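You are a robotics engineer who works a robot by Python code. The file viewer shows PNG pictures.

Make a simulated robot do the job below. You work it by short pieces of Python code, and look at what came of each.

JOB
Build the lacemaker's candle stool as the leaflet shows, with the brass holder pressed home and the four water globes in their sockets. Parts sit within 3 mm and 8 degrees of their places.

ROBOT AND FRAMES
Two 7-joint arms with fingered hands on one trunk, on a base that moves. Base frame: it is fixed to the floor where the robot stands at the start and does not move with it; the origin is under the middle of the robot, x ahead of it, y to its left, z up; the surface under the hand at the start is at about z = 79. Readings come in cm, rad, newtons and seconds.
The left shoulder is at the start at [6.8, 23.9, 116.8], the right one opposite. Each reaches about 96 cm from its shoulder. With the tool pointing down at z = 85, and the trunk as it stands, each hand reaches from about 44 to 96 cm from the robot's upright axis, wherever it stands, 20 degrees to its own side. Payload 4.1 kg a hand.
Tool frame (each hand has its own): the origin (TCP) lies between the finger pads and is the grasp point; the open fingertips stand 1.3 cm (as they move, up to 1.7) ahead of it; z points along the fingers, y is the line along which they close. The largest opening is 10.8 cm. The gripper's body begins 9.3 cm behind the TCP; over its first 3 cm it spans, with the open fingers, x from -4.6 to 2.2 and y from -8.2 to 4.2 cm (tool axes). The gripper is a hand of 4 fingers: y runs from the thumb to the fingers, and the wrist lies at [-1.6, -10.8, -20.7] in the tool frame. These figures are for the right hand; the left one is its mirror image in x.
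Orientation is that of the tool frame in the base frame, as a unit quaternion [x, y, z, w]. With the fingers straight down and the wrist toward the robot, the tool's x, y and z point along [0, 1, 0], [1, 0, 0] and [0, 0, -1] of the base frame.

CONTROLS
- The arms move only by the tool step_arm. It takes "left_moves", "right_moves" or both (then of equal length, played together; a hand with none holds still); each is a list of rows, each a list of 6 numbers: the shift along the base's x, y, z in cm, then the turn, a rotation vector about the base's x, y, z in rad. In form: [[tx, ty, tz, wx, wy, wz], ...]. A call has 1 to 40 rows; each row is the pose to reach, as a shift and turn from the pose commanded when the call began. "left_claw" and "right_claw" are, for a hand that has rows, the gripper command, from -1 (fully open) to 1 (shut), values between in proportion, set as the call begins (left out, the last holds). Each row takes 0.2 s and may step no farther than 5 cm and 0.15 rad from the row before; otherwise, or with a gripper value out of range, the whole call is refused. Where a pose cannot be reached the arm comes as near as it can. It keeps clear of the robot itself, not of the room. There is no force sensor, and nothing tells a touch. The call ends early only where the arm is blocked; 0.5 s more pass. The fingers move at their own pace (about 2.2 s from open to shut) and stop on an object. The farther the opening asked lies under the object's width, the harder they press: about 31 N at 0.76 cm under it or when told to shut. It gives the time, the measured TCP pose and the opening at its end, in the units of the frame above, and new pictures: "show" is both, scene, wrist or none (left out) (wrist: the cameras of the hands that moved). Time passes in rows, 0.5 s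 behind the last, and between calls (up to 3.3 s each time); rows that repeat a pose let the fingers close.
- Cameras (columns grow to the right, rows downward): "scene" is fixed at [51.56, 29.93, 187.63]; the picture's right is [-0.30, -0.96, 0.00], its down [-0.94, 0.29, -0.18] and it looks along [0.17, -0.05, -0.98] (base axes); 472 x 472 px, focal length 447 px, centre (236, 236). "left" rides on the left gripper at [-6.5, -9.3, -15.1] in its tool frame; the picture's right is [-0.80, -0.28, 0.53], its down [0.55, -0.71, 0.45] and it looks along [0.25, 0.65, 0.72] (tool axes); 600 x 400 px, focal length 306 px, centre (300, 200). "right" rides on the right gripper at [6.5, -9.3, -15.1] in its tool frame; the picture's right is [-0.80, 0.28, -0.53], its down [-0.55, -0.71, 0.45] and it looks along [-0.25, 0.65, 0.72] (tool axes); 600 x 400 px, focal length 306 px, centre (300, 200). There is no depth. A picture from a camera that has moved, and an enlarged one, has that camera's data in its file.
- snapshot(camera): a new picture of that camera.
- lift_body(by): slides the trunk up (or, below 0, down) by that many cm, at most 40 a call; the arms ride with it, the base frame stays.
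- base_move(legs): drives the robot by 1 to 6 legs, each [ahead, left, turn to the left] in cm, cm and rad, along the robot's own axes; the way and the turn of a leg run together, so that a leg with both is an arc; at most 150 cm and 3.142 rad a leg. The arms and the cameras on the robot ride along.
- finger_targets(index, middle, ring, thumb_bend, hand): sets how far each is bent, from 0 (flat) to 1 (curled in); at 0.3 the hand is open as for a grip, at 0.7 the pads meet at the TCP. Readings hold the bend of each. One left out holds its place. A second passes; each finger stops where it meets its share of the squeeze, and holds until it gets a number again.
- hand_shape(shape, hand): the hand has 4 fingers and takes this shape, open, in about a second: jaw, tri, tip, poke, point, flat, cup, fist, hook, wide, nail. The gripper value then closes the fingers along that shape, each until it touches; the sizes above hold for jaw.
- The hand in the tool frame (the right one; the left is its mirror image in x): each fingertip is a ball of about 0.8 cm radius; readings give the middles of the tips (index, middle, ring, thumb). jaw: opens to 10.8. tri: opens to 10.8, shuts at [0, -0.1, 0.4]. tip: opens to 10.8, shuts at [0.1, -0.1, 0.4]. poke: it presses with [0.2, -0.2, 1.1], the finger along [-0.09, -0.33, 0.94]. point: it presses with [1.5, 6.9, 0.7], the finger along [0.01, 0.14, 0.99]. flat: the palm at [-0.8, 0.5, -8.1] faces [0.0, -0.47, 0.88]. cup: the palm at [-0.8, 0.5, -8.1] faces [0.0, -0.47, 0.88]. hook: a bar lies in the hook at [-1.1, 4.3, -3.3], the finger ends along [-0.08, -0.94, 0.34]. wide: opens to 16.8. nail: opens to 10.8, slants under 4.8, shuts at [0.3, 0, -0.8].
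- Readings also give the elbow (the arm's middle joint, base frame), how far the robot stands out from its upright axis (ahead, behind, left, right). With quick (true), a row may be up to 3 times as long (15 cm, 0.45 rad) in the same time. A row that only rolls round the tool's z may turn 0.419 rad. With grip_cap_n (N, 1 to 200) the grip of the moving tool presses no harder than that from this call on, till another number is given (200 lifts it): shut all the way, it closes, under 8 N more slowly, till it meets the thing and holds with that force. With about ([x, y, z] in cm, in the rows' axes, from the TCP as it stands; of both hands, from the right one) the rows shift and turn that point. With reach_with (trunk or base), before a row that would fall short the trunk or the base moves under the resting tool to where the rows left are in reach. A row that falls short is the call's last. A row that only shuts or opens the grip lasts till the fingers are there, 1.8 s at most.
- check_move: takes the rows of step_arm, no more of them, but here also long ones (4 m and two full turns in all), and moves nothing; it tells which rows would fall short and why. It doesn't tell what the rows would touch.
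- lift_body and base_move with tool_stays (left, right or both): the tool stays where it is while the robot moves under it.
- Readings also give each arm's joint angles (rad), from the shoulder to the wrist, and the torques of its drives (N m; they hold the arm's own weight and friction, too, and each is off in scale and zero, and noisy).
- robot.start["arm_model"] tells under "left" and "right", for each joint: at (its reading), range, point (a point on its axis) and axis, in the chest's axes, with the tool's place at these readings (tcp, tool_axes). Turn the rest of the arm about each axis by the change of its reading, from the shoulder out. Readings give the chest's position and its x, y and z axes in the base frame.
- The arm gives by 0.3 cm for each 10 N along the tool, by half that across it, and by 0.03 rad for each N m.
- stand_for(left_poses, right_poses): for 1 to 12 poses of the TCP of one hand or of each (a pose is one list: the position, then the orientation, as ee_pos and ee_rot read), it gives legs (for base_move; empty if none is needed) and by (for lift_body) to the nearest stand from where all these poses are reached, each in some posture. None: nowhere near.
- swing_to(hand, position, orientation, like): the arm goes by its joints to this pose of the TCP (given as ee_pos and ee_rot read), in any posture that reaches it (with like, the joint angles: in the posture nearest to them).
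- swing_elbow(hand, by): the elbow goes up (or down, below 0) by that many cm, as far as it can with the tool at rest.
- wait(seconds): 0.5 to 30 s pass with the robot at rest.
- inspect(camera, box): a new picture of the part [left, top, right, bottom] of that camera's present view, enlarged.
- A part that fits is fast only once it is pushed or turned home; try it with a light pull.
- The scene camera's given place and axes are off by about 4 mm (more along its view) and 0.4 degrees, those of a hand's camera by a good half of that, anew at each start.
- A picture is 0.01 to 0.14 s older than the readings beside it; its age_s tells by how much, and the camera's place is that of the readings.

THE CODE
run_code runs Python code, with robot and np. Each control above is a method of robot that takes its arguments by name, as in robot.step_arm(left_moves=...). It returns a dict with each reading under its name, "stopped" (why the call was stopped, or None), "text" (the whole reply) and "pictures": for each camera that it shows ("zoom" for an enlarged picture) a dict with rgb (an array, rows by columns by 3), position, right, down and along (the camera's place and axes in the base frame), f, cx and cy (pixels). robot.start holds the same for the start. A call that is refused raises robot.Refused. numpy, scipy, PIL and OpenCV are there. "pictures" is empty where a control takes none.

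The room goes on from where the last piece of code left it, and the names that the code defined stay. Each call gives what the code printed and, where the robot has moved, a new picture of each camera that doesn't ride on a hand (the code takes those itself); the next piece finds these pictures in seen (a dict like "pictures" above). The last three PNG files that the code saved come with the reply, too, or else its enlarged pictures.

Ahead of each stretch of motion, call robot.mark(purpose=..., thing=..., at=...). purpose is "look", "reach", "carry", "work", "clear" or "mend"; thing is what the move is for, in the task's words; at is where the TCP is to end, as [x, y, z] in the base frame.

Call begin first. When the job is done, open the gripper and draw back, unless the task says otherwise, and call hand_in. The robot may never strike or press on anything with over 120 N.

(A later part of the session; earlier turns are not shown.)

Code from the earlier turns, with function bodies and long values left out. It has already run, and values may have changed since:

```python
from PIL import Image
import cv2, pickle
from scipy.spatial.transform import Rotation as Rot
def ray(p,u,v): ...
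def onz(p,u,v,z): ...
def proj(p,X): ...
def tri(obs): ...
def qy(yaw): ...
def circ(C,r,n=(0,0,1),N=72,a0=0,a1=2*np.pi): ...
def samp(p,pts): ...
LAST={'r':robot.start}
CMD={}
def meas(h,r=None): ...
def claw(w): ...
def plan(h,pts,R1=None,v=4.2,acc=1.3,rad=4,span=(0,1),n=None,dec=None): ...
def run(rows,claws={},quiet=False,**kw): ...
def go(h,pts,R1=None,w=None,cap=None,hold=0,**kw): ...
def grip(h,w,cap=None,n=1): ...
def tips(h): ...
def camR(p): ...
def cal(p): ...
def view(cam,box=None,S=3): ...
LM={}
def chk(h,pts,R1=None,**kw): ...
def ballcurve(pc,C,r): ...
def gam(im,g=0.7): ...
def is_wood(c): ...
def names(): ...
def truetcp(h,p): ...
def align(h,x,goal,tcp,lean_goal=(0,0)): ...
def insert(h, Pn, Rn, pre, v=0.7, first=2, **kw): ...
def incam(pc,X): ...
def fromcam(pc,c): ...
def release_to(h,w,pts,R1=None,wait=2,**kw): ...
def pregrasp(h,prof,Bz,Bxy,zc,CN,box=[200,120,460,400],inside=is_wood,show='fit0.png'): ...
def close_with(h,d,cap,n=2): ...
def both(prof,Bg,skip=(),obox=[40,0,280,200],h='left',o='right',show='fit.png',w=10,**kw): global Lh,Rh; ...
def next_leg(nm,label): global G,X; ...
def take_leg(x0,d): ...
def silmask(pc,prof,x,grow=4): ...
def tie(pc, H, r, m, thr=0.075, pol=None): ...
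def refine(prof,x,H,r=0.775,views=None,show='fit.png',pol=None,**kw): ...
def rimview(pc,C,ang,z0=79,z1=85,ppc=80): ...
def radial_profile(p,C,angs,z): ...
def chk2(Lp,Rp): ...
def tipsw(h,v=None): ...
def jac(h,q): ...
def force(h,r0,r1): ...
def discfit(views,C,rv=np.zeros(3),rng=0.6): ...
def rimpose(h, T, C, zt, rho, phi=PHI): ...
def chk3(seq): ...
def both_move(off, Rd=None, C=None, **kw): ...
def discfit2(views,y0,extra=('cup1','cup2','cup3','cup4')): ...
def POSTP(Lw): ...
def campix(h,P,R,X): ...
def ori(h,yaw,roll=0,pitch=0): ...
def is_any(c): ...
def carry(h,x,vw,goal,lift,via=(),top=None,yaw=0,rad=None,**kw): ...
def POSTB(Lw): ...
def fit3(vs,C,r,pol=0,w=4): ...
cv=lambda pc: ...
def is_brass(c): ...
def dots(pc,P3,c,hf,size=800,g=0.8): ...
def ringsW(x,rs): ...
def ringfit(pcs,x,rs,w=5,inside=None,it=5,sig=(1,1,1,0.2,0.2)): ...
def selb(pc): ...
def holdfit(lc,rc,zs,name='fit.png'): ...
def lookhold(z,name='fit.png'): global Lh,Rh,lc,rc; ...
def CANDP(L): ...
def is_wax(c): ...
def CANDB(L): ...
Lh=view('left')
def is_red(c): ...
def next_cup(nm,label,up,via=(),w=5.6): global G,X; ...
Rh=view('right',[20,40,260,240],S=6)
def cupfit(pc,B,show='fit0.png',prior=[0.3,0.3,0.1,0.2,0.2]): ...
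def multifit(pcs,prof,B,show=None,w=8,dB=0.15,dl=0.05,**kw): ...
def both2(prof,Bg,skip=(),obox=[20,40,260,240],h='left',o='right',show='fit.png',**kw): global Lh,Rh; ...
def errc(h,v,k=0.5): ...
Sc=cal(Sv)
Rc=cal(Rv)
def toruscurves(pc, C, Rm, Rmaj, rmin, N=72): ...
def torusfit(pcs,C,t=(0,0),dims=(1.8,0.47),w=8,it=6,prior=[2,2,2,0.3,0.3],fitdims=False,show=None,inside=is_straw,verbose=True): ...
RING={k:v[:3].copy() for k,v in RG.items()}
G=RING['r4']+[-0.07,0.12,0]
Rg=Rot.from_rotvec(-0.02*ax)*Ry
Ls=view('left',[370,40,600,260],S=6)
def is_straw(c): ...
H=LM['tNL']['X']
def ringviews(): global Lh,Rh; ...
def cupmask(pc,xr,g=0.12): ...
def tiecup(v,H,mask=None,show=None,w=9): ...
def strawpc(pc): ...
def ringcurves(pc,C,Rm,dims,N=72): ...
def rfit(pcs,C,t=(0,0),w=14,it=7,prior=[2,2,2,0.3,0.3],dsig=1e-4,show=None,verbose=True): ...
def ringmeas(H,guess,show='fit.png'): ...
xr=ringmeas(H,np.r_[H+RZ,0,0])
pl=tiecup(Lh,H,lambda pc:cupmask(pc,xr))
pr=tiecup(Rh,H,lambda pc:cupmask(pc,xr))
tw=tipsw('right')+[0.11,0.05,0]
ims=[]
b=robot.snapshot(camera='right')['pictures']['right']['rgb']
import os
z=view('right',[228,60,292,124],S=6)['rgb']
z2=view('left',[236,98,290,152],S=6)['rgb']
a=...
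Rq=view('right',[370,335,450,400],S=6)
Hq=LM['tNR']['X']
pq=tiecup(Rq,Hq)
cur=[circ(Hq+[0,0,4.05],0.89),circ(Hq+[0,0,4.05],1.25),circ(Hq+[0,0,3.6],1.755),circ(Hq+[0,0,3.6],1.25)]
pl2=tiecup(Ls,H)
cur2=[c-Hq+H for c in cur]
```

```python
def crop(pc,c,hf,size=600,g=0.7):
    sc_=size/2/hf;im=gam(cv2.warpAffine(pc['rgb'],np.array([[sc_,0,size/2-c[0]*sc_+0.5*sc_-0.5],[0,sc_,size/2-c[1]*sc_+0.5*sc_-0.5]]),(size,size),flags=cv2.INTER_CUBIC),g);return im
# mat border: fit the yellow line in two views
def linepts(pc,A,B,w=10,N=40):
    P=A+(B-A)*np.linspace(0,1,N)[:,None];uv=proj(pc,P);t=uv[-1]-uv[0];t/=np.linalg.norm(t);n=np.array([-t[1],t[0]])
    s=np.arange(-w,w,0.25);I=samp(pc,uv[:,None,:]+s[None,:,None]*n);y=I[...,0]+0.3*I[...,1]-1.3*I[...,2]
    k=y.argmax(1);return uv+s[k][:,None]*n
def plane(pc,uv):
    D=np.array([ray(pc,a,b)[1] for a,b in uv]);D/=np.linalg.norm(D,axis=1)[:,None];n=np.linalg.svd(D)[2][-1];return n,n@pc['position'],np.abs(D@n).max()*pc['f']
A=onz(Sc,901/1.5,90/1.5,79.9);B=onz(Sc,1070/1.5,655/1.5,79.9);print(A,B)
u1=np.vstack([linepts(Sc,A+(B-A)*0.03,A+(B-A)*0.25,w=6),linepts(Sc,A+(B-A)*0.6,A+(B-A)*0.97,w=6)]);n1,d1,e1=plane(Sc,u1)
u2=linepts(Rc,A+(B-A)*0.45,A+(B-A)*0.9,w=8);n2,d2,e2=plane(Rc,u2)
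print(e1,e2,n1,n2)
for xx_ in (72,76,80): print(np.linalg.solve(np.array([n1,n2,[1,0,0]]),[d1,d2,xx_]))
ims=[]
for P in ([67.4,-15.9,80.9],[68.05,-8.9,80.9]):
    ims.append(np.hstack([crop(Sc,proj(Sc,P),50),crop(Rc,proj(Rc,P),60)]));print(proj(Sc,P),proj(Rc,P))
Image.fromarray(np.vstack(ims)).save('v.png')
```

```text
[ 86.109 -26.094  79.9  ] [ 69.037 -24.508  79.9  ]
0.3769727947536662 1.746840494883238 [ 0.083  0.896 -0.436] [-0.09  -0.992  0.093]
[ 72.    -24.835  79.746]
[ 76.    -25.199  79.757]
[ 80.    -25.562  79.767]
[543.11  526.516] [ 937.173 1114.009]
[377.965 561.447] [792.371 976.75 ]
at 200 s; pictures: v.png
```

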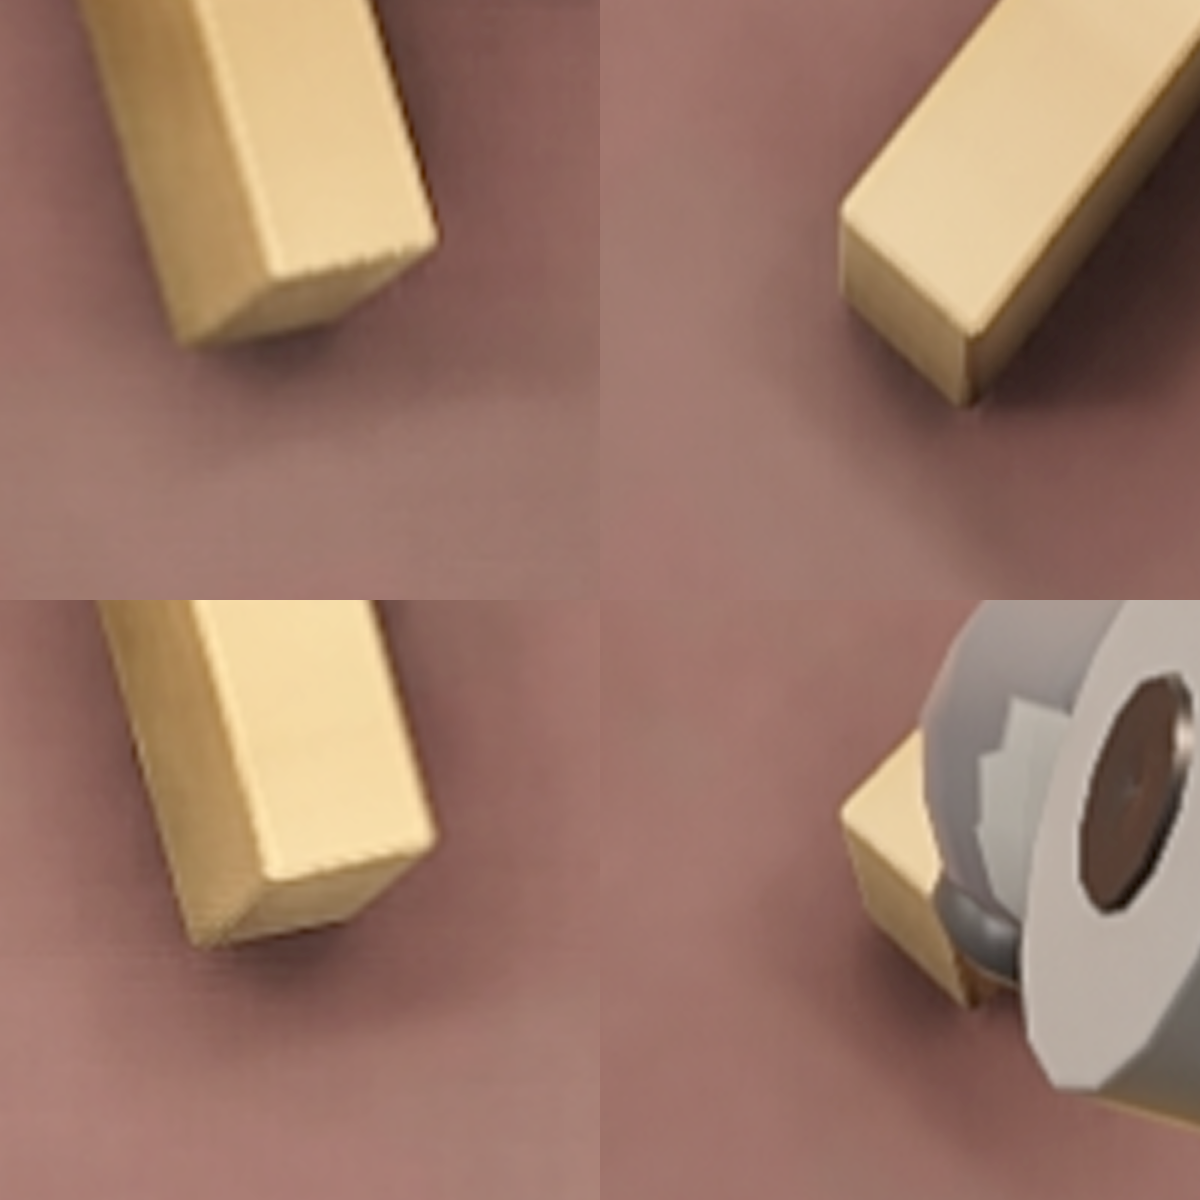

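```python
def T2(c1,p1,c2,p2):
    a=np.array(c1)+(np.array(p1)-300)/6.;b=np.array(c2)+(np.array(p2)-300)/5.
    X,e=tri([(Sc,*a),(Rc,*b)]);print(np.round(X,2),np.round(e,2))
c1,c2=(543.11,526.516),(937.173,1114.009)
T2(c1,(182,350),c2,(240,297));T2(c1,(328,322),c2,(366,412));T2(c1,(272,281),c2,(240,208));T2(c1,(440,243),c2,(370,337))
c1,c2=(377.965,561.447),(792.371,976.75)
T2(c1,(196,350),c2,(266,300));T2(c1,(342,322),c2,(372,411));T2(c1,(270,282),c2,(240,213))
```

```text
[ 67.42 -15.42  79.88] [0.04 0.04]
[ 67.35 -16.51  79.76] [0.02 0.02]
[ 67.44 -15.38  81.8 ] [0.01 0.01]
[ 67.31 -16.53  81.89] [0.03 0.03]
[68.08 -8.4  80.04] [0.01 0.01]
[67.99 -9.52 79.79] [0. 0.]
[68.08 -8.42 81.8 ] [0.01 0.01]
at 200 s; pictures: none, as the robot has not moved
```

```python
RZ=np.array([0,0,4.19]);MAT=79.82
def Rring(yaw):
    R_=qy(np.radians(yaw));return Rot.from_rotvec(-0.02*R_.apply([1,0,0]))*R_
def next_ring(k,yaw,up,via,rad,w=5.8):
    global G,Rg
    Rg=Rring(yaw);G=RING[k]+Rg.apply([0.22,-0.03,0]);G[2]=81.5
    robot.mark(purpose='reach',thing='straw ring',at=list(map(float,G)))
    p=CMD['right'][0]
    pts=[[p[0],p[1],up]]+[np.array(q,float) for q in via]+[[G[0],G[1],91],G]
    rows=[[0,0,0.1,0,0,0],[0,0,0.25,0,0,0]];CMD['right']=(p+[0,0,0.25],CMD['right'][1])
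    rr=plan('right',pts,Rg,rad=rad,span=(0.15,0.7),dec=0.6);CMD['right']=(p,CMD['right'][1])
    rows+=[[a[0],a[1],a[2]+0.25]+a[3:] for a in rr]
    t=robot.check_move(right_moves=rows)['text'].split('\n')[0];print(t);assert 'every row' in t
    run({'right':rows},{'right':claw(w)})
    v=view('right',[180,150,420,390],S=5);pc=cal(v)
    x=rfit([pc],RING[k],prior=[1,1,0.05,1e-3,1e-3],w=20,show='fit0.png')
    tw=tipsw('right');print(tw)
    d=x[:3]+Rg.apply([0.15,-0.03,0])-meas('right')[0];print('grasp error',d);return x[:5],d,v
for k in RING: RING[k][2]=80.37
x0,d,vw=next_ring('r1',20,101.4,[[78,2,101]],[2.5,7,5])
Ls=view('left',[370,40,600,260],S=6);pl=tiecup(Ls,H,lambda pc:cupmask(pc,np.r_[H+RZ,0,0]))
xx=rfit([pl],H+RZ,prior=[0.2,0.2,0.2,0.2,0.2],show='fit.png');print(xx[:3]-H-RZ)
```

```text
every row is in reach
t=204.4 right pos [84.32 -4.63 81.44] err [-0.    0.01 -0.06] rot err [ 0.003  0.005 -0.001] gap 5.76 elbow [ 51. -33. 110.] stopped None
C [84.39 -4.94 80.31] lean [ 0. -0.] dims [1.8   0.45  0.355 0.28 ] n 73 med 1.76 sd [0.02 0.01 0.04 0.06 0.06]
[[87.5   -2.442 81.116]
 [88.107 -4.318 81.116]
 [84.42  -7.483 87.425]
 [81.003 -6.322 81.127]]
grasp error [-0.014 -0.175 -1.134]
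tie left [ 0.13 -0.16 -0.  ]
C [63.72 17.7  94.66] lean [-0.2 -2.1] dims [1.8   0.45  0.355 0.28 ] n 120 med 1.24 sd [0.03 0.08 0.06 0.34 0.32]
[ 0.067 -0.118 -0.014]
at 204 s; pictures: scene, fit0.png, fit.png
```

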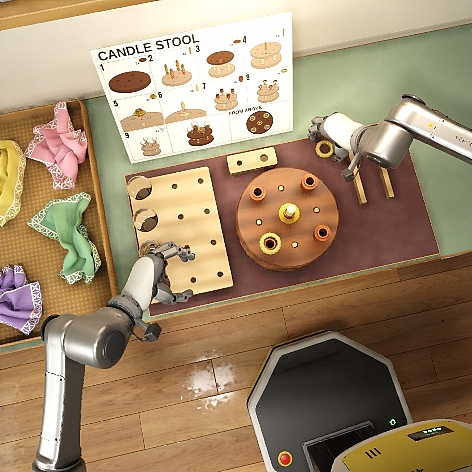

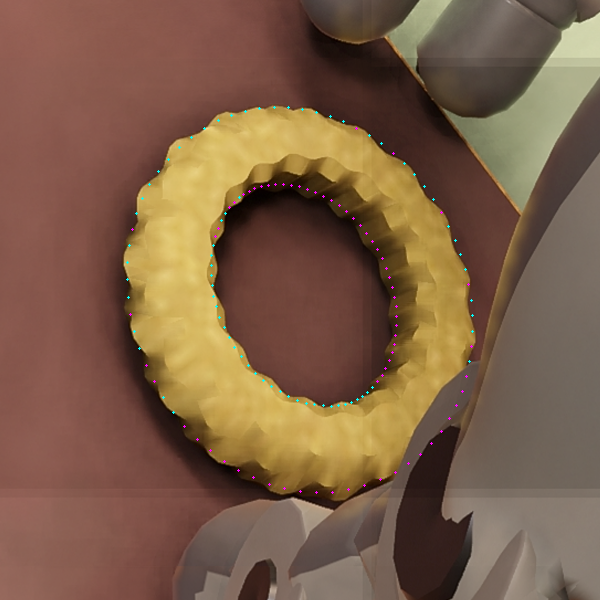

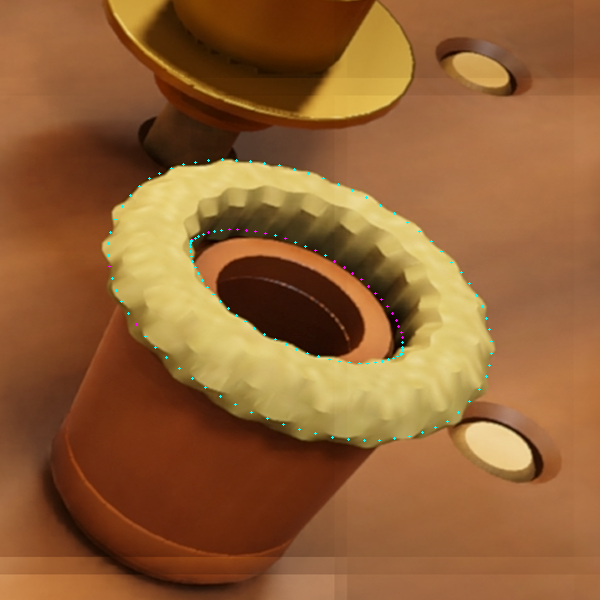

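```python
def take_ring(x0,d,ztip=80.55,cap=6):
    dz=ztip-tipsw('right')[[0,1,3],2].mean()-0.05
    r0=LAST['r']
    r1=go('right',[CMD['right'][0]+[d[0],d[1],dz]],n=2);print(force('right',r0,r1),tipsw('right')[[0,1,3],2])
    grip('right',0,cap,n=1)
    print(tips('right').tolist(),tipsw('right')[[0,1,3],2])
    v=view('right',[200,170,400,370],S=6);pc=cal(v)
    x=rfit([pc],x0[:3],prior=[1,1,0.05,0.03,0.03],w=24,it=9,show='fit0.png')
    return x[:5],camR(pc).T@(x[:3]-pc['position'])
xr,cR=take_ring(x0,d)
```

```text
t=205.1 right pos [84.11 -4.71 81.19] err [-0.2   0.11  0.31] rot err [ 0.003  0.005 -0.001] gap 5.77 elbow [ 51. -33. 110.] stopped None
[ 1.005  0.769 -5.406] [80.866 80.866 80.877]
t=206.8 right pos [84.16 -4.73 81.23] err [-0.15  0.09  0.35] rot err [ 0.004  0.006 -0.004] gap 3.06 elbow [ 51. -33. 110.] stopped None
[[0.98, 1.72, 0.48], [-0.96, 1.85, 0.39], [-2.69, -0.76, -6.09], [-0.33, -3.49, 0.33]] [80.782 80.863 80.844]
C [83.58 -5.29 80.34] lean [1.2 0.1] dims [1.8   0.45  0.355 0.28 ] n 44 med 1.97 sd [0.03 0.01 0.05 1.18 0.97]
at 207 s; pictures: scene, fit0.png
```

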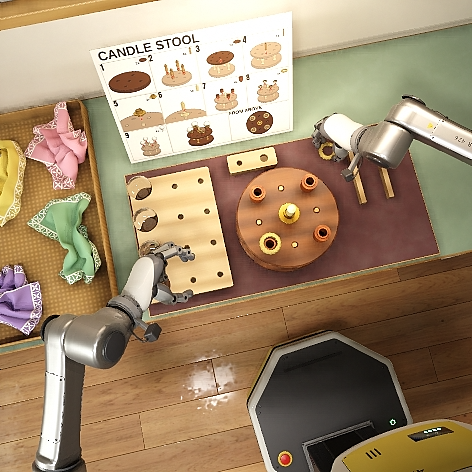

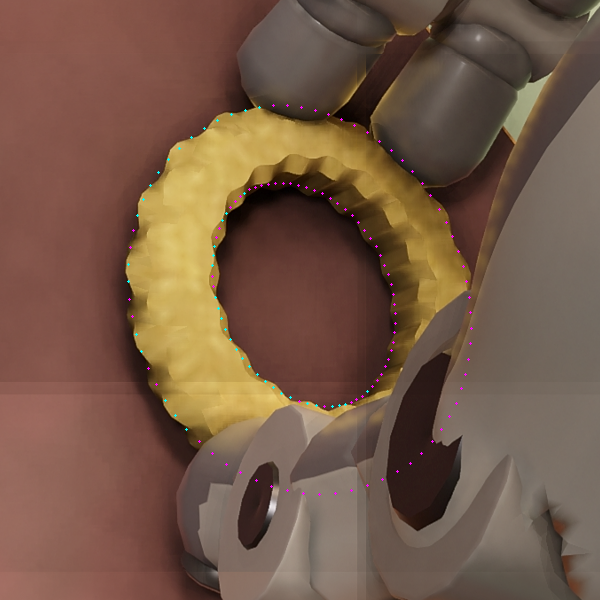

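```python
p,R_=CMD['right'];piv=p+R_.apply([-0.3,-3.6,1.2]);dR=Rot.from_rotvec(0.075*R_.apply([1,0,0]))
r0=LAST['r']
r1=go('right',[piv+dR.apply(p-piv)+[0,0,0.05]],dR*R_,n=2);print(force('right',r0,r1),tips('right').tolist(),tipsw('right')[[0,1,3],2])
v=view('right',[200,170,400,370],S=6);pc=cal(v)
xr=rfit([pc],xr[:3],prior=[1,1,0.05,0.03,0.03],w=24,it=9,show='fit0.png')[:5];cR=camR(pc).T@(xr[:3]-pc['position'])
H=LM['tFL']['X']
def ring_goal(xr,H,yaw,h=1.5):
    xr0=xr.copy();xr0[3:5]=0;goal=H+RZ+[0,0,h]
    Pn,Rn=align('right',xr0,goal,meas('right')[0])
    Pn=Pn+[0,0,max(0,meas('right')[0][2]-CMD['right'][0][2])]
    Ry_=Rot.from_rotvec([0,0,np.radians(yaw)]);return goal+Ry_.apply(Pn-goal),Ry_*Rn
Pn,Rn=ring_goal(xr,H,-20);print(Pn,np.degrees((Rn*qy(0).inv()).as_rotvec()))
```

```text
t=207.7 right pos [84.41 -4.6  81.25] err [0.02 0.19 0.59] rot err [ 0.004 -0.01  -0.004] gap 2.98 elbow [ 52. -32. 110.] stopped None
[-2.079 -0.762 -3.936] [[0.94, 1.38, 0.38], [-0.94, 1.71, 0.43], [-2.73, -0.58, -6.68], [-0.32, -3.41, 0.39]] [80.81  80.744 81.012]
C [83.76 -5.17 80.33] lean [ 1.8 -0.9] dims [1.8   0.45  0.355 0.28 ] n 38 med 2.04 sd [0.03 0.01 0.05 0.96 1.03]
[75.928 16.886 97.08 ] [-0.     3.151  0.   ]
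at 208 s; pictures: scene, fit0.png
```

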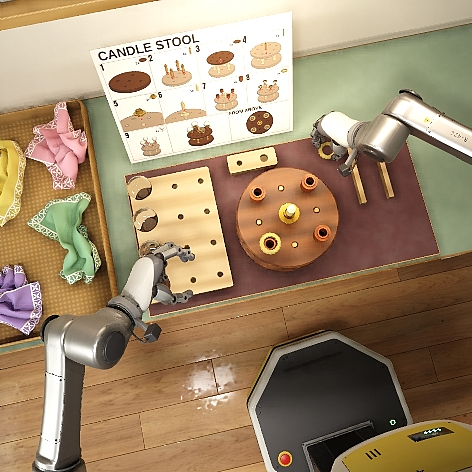

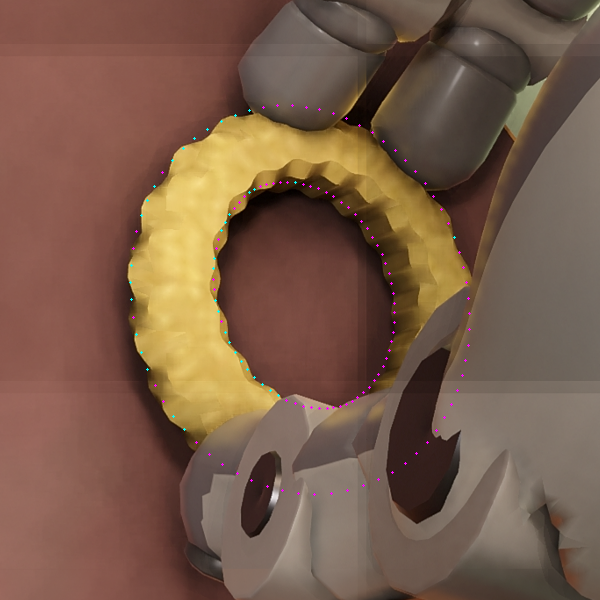

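```python
G=xr[:3]+Rg.apply([0.15,-0.03,0]);G[2]=81.17
robot.mark(purpose='mend',thing='straw ring',at=list(map(float,G)))
p,R_=CMD['right'];rv=(Rg*R_.inv()).as_rotvec();dd=G-p
rows=[[0,0,0.35,0,0,0]]+[[float(dd[0]*u_),float(dd[1]*u_),float(dd[2]+z_)]+list(map(float,rv*u_)) for u_,z_ in ((0.2,0.15),(0.6,0.2),(1,0.1),(1,0))]
r1=run({'right':rows},{'right':claw(5.5)});print(tips('right').tolist(),tipsw('right')[[0,1,3],2])
v=view('right',[200,170,400,370],S=6);pc=cal(v)
x0=rfit([pc],xr[:3],prior=[1,1,0.05,0.01,0.01],w=24,it=9,show='fit0.png')[:5];print(x0[:3]+Rg.apply([0.15,-0.03,0])-meas('right')[0])
```

```text
t=209.2 right pos [83.59 -5.05 81.25] err [-0.09 -0.01  0.08] rot err [ 0.004  0.004 -0.001] gap 5.7 elbow [ 51. -34. 109.] stopped None
[[1.01, 3.4, 0.41], [-0.97, 3.53, 0.49], [-2.76, -0.77, -5.98], [-0.42, -3.95, 0.33]] [80.907 80.819 80.846]
C [83.45 -5.67 80.36] lean [ 1.  -0.1] dims [1.8   0.45  0.355 0.28 ] n 58 med 1.80 sd [0.03 0.01 0.04 0.4  0.45]
[-0.218 -0.494 -0.891]
at 209 s; pictures: scene, fit0.png
```

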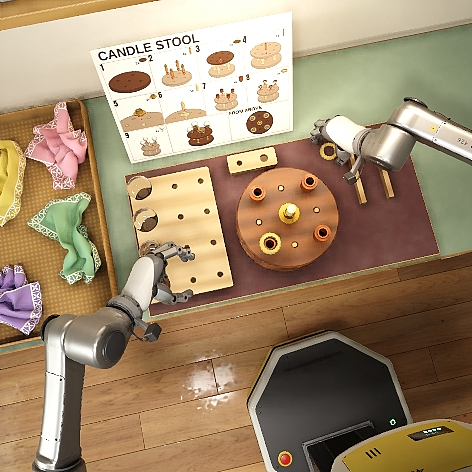

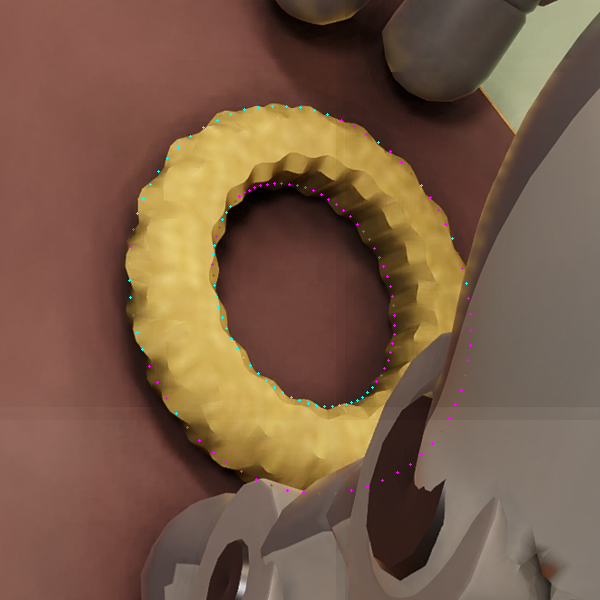

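```python
close_with('right',[-0.2,-0.47,0.0],3)
def circ3(t):
    A=np.c_[2*t[:,:2],np.ones(3)];s=np.linalg.solve(A,(t[:,:2]**2).sum(1));return np.round(np.r_[s[:2],np.sqrt(s[2]+s[0]**2+s[1]**2)],2)
print(circ3(tips('right')[[0,1,3]]),tipsw('right')[[0,1,3],2])
v=view('right',[200,170,400,370],S=6);pc=cal(v)
xr=rfit([pc],x0[:3],prior=[1,1,0.05,0.03,0.03],w=24,it=9,show='fit0.png')[:5];cR=camR(pc).T@(xr[:3]-pc['position'])
Pn,Rn=ring_goal(xr,H,-20);print(Pn,np.degrees((Rn*qy(0).inv()).as_rotvec()))
pts=[CMD['right'][0]+[0,0,16.5],[81,9,99],[Pn[0]+0.3,Pn[1]-0.3,98.8],Pn];kw=dict(rad=[8,5,1.5],span=(0.35,0.95),acc=0.8)
print(chk('right',pts,Rn,**kw),len(plan('right',pts,Rn,**kw)))
```

```text
t=210.9 right pos [83.4  -5.39 81.26] err [-0.08  0.12  0.09] rot err [0.002 0.003 0.001] gap 3.37 elbow [ 51. -35. 110.] stopped None
[[0.98, 2.15, 0.34], [-0.96, 2.13, 0.4], [-2.75, -0.57, -6.42], [-0.29, -3.07, 0.42]]
[ 0.04 -0.38  2.7 ] [80.961 80.895 80.785]
C [83.25 -5.67 80.46] lean [-6.9  3.1] dims [1.8   0.45  0.355 0.28 ] n 53 med 2.30 sd [0.03 0.01 0.04 0.72 0.88]
[75.474 16.813 96.96 ] [-0.    -1.146 -0.   ]
every row is in reach 15
at 211 s; pictures: scene, fit0.png
```

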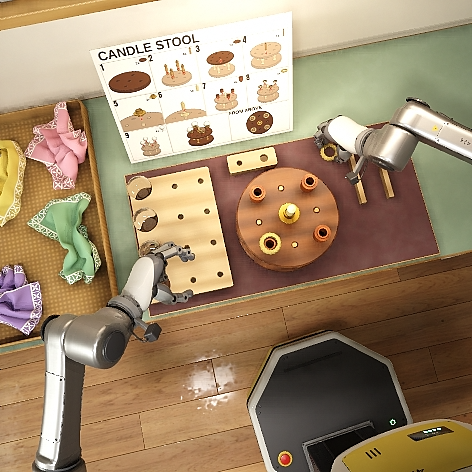

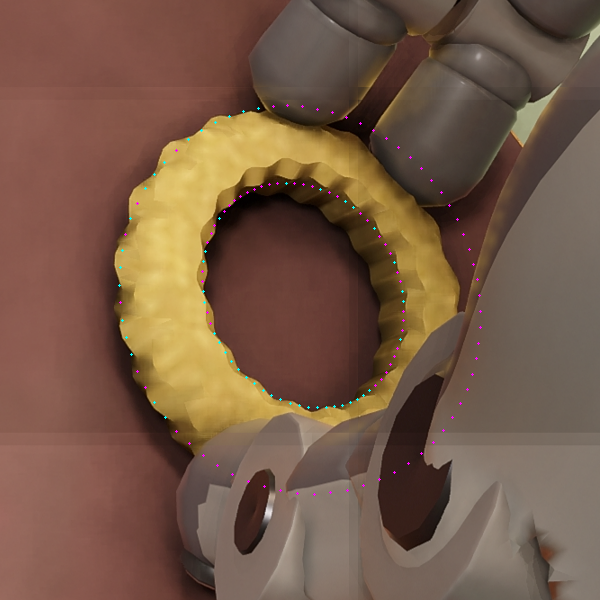

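```python
robot.mark(purpose='carry',thing='straw ring',at=list(map(float,Pn-[0,0,1.5])))
vA=v
run({'right':[[0,0,z,0,0,0] for z in (0.5,1.3,2.1,3.0)]},{'right':1.0},grip_cap_n=2)
print(tips('right').tolist(),circ3(tips('right')[[0,1,3]]))
vB=view('right',[200,170,400,370],S=6)
def shifts(a,b,pts={'index':(545,380),'middle':(690,460),'thumb':(470,850),'ringL':(380,620),'ringT':(500,470),'ringR':(670,600)},h=40):
    A=cv2.cvtColor(a['rgb'],cv2.COLOR_RGB2GRAY);B=cv2.cvtColor(b['rgb'],cv2.COLOR_RGB2GRAY);o={}
    for k,(u_,v_) in pts.items():
        m=cv2.matchTemplate(B[v_-h-45:v_+h+45,u_-h-45:u_+h+45],A[v_-h:v_+h,u_-h:u_+h],cv2.TM_CCOEFF_NORMED);_,mx,_,l=cv2.minMaxLoc(m);o[k]=(l[0]-45,l[1]-45,round(mx,2))
    return o
print(shifts(vA,vB))
Image.fromarray(np.hstack([gam(vA['rgb'][250:950,250:850],0.8),gam(vB['rgb'][250:950,250:850],0.8)])).save('v.png')
```

```text
t=212.1 right pos [83.52 -5.6  84.17] err [ 0.04 -0.09  0.  ] rot err [ 0.002  0.003 -0.001] gap 3.36 elbow [ 51. -35. 112.] stopped None
[[1.02, 2.06, 0.32], [-0.94, 2.31, 0.56], [-2.75, -0.57, -6.42], [-0.25, -2.85, 0.33]] [-0.27 -0.23  2.62]
{'index': (-6, 5, 0.94), 'middle': (-5, -7, 0.88), 'thumb': (1, -2, 0.99), 'ringL': (-6, -2, 0.97), 'ringT': (-7, 1, 0.91), 'ringR': (-2, 12, 0.72)}
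at 212 s; pictures: scene, v.png
```

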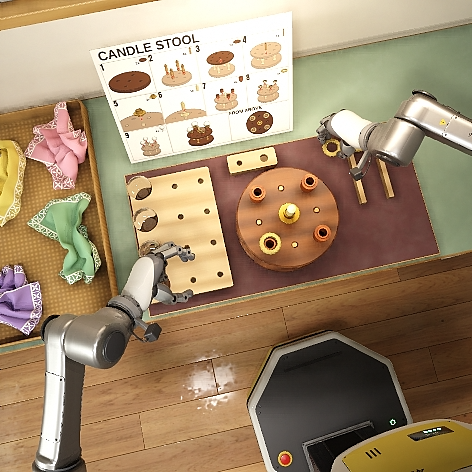

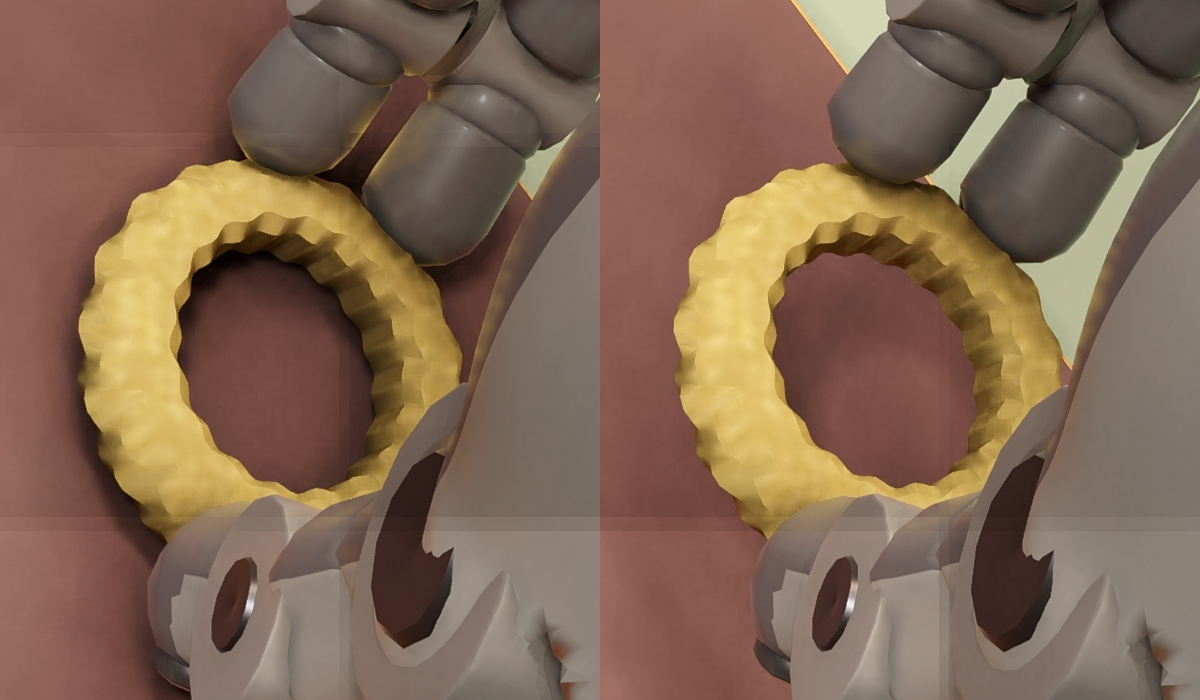

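```python
pc=cal(vB);P_,R_=meas('right');g=P_+R_.apply([-0.05,-0.3,0.9])
xr=rfit([pc],g,prior=[0.3,0.3,0.08,0.03,0.03],w=12,it=6,show='fit0.png')[:5];cR=camR(pc).T@(xr[:3]-pc['position']);print(R_.inv().apply(xr[:3]-P_))
Pn,Rn=ring_goal(xr,H,-20);print(Pn)
pts=[CMD['right'][0]+[0,0,14.5],[80.5,9,99],[Pn[0]+0.3,Pn[1]-0.3,98.8],Pn];kw=dict(rad=[8,5,1.5],span=(0.3,0.95),acc=0.9)
go('right',pts,Rn,**kw);print(tips('right').tolist(),circ3(tips('right')[[0,1,3]]))
ringviews();print(shifts(vB,Rh))
xr=ringmeas(H,np.r_[fromcam(cal(Rh),cR),0,0])
```

```text
C [83.28 -5.67 83.26] lean [3.1 3. ] dims [1.8   0.45  0.355 0.28 ] n 51 med 1.78 sd [0.04 0.01 0.05 0.8  0.66]
[ 0.009 -0.268  0.908]
[75.448 16.827 97.076]
t=215.5 right pos [75.43 16.93 97.08] err [-0.02  0.1   0.  ] rot err [ 0.     0.003 -0.003] gap 0.0 elbow [ 56. -17. 120.] stopped None
[[0.9, 0.45, 0.43], [-0.9, 0.27, 0.4], [-2.74, -0.75, -5.97], [0.16, -0.78, 0.32]] [0.02 0.14 0.93]
{'index': (19, 45, 0.71), 'middle': (-23, -3, 0.45), 'thumb': (-45, -45, 0.04), 'ringL': (45, -35, 0.14), 'ringT': (-16, -45, 0.78), 'ringR': (45, 39, 0.72)}
tie left [ 0.14 -0.12  0.  ]
tie right [ 0.04 -0.09 -0.  ]
numpy/_core/fromnumeric.py:3860: RuntimeWarning: Mean of empty slice.
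  return _methods._mean(a, axis=axis, dtype=dtype,
numpy/_core/_methods.py:144: RuntimeWarning: invalid value encountered in scalar divide
  ret = ret.dtype.type(ret / rcount)
C [75.1  16.88 96.31] lean [0. 0.] dims [1.8   0.45  0.355 0.28 ] n 0 med nan sd [ 2.   2.   2.  17.1 17.1]
offset [-0.1   0.14  1.64]
at 216 s; pictures: scene, fit0.png, fit.png
```

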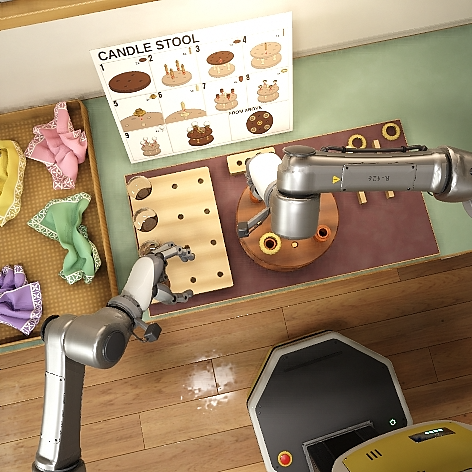

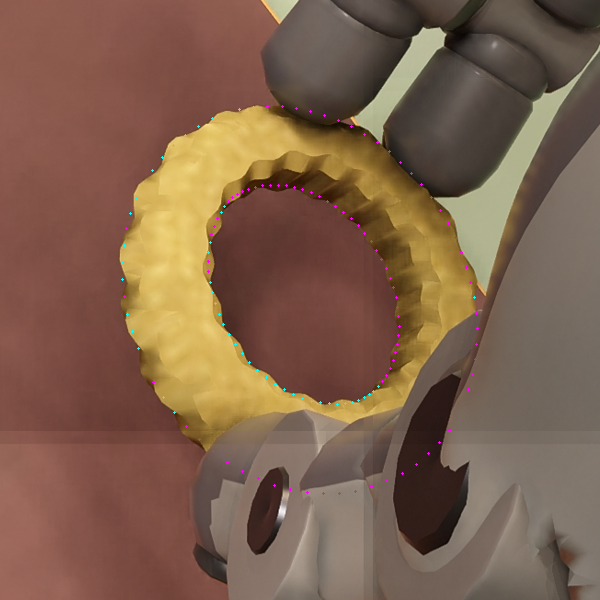

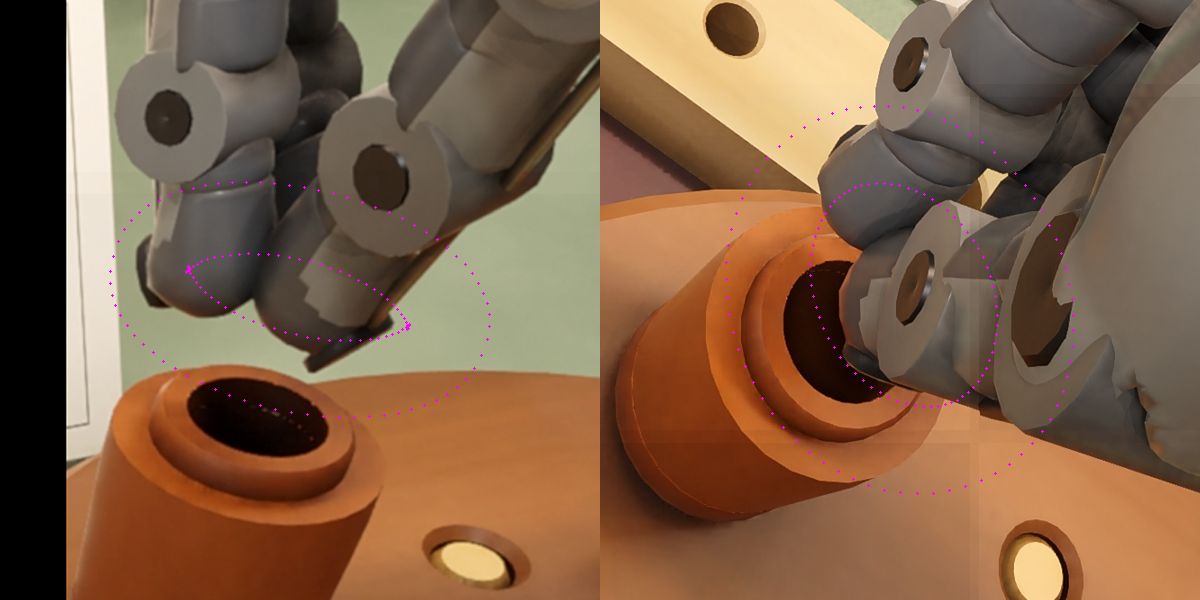

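```python
Sv2=view('scene',[200,90,460,300],S=5);Image.fromarray(Sv2['rgb']).save('s.png')
Lv2=view('left',S=3);Image.fromarray(cv2.resize(Lv2['rgb'],(1350,900),interpolation=cv2.INTER_AREA)).save('l.png')
Rv2=view('right',S=3);Image.fromarray(cv2.resize(Rv2['rgb'],(1350,900),interpolation=cv2.INTER_AREA)).save('r.png')
```

```text
at 216 s; pictures: s.png, l.png, r.png
```

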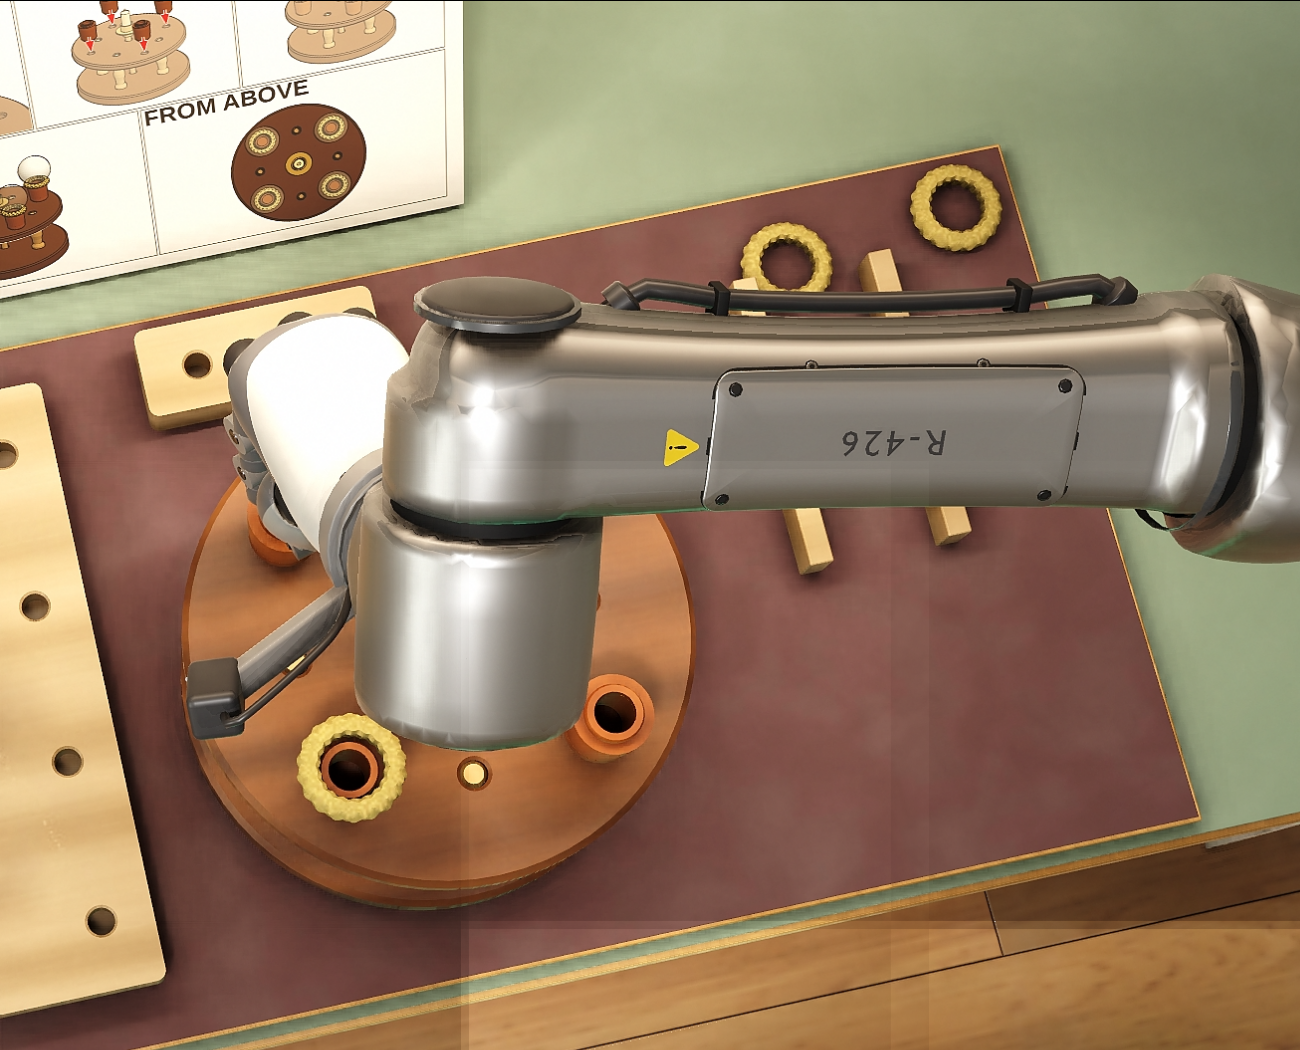

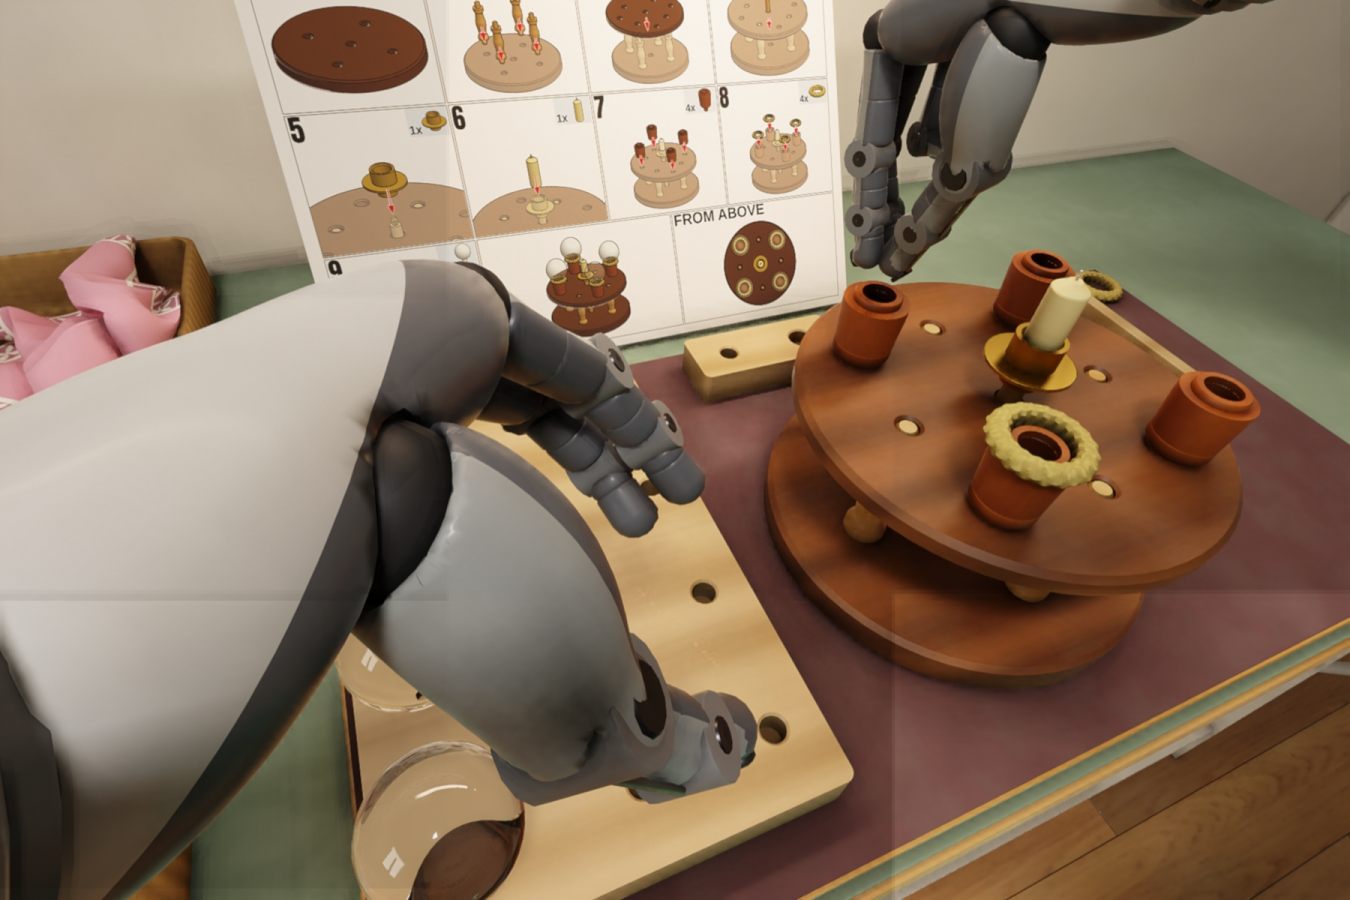

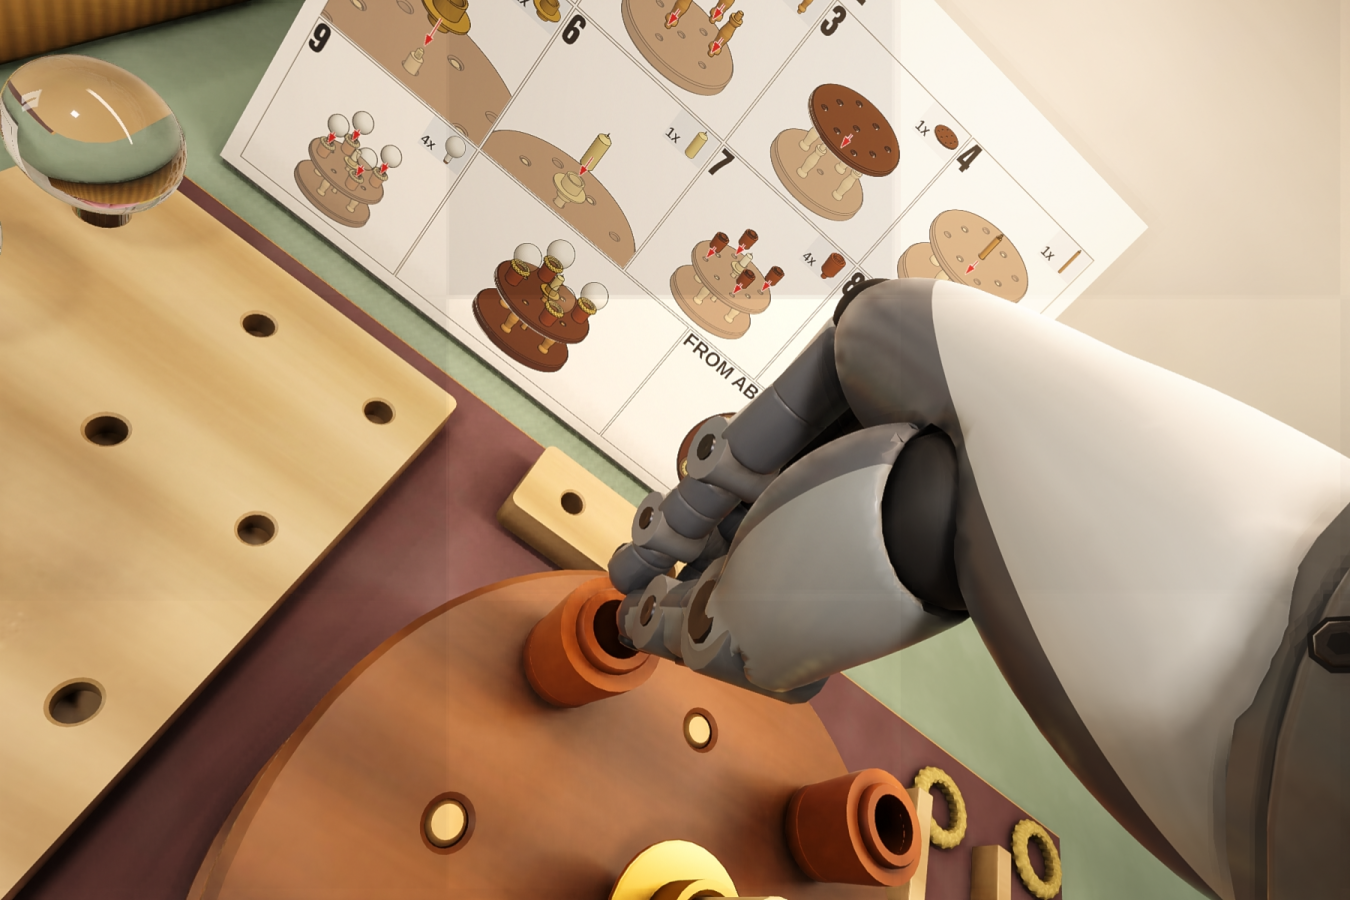

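```python
robot.mark(purpose='mend',thing='straw ring',at=[83.,-5.,98.])
r=robot.hand_shape(shape='nail',hand='right');LAST['r']=r;print(r['stopped'],r['right_finger_gap'],tips('right').tolist())
p=CMD['right'][0]
go('right',[p+[2.5,-0.5,3.4],[82,2,100],[83,-5,98]],qy(np.radians(20)),w=5.5,rad=[3,5],span=(0.3,1))
print(tips('right').tolist())
Sv2=view('scene',[200,90,460,300],S=5);Image.fromarray(Sv2['rgb']).save('s.png')
Lv2=view('left',[380,0,520,120],S=6);Image.fromarray(gam(Lv2['rgb'],0.8)).save('l.png')
Rv2=view('right',S=3);Image.fromarray(cv2.resize(Rv2['rgb'],(1350,900),interpolation=cv2.INTER_AREA)).save('r.png')
```

```text
None 10.47 [[0.18, 5.96, 0.32], [-0.95, -0.57, -4.86], [-2.74, -0.75, -5.97], [-0.71, -5.73, 0.32]]
t=218.9 right pos [82.86 -4.99 98.02] err [-0.14  0.01  0.02] rot err [-0.003 -0.    -0.004] gap 5.51 elbow [ 51. -36. 119.] stopped None
[[-0.01, 3.56, -0.52], [-0.88, -0.36, -5.11], [-2.74, -0.75, -5.97], [-0.26, -3.48, -0.57]]
at 219 s; pictures: scene, s.png, l.png, r.png
```

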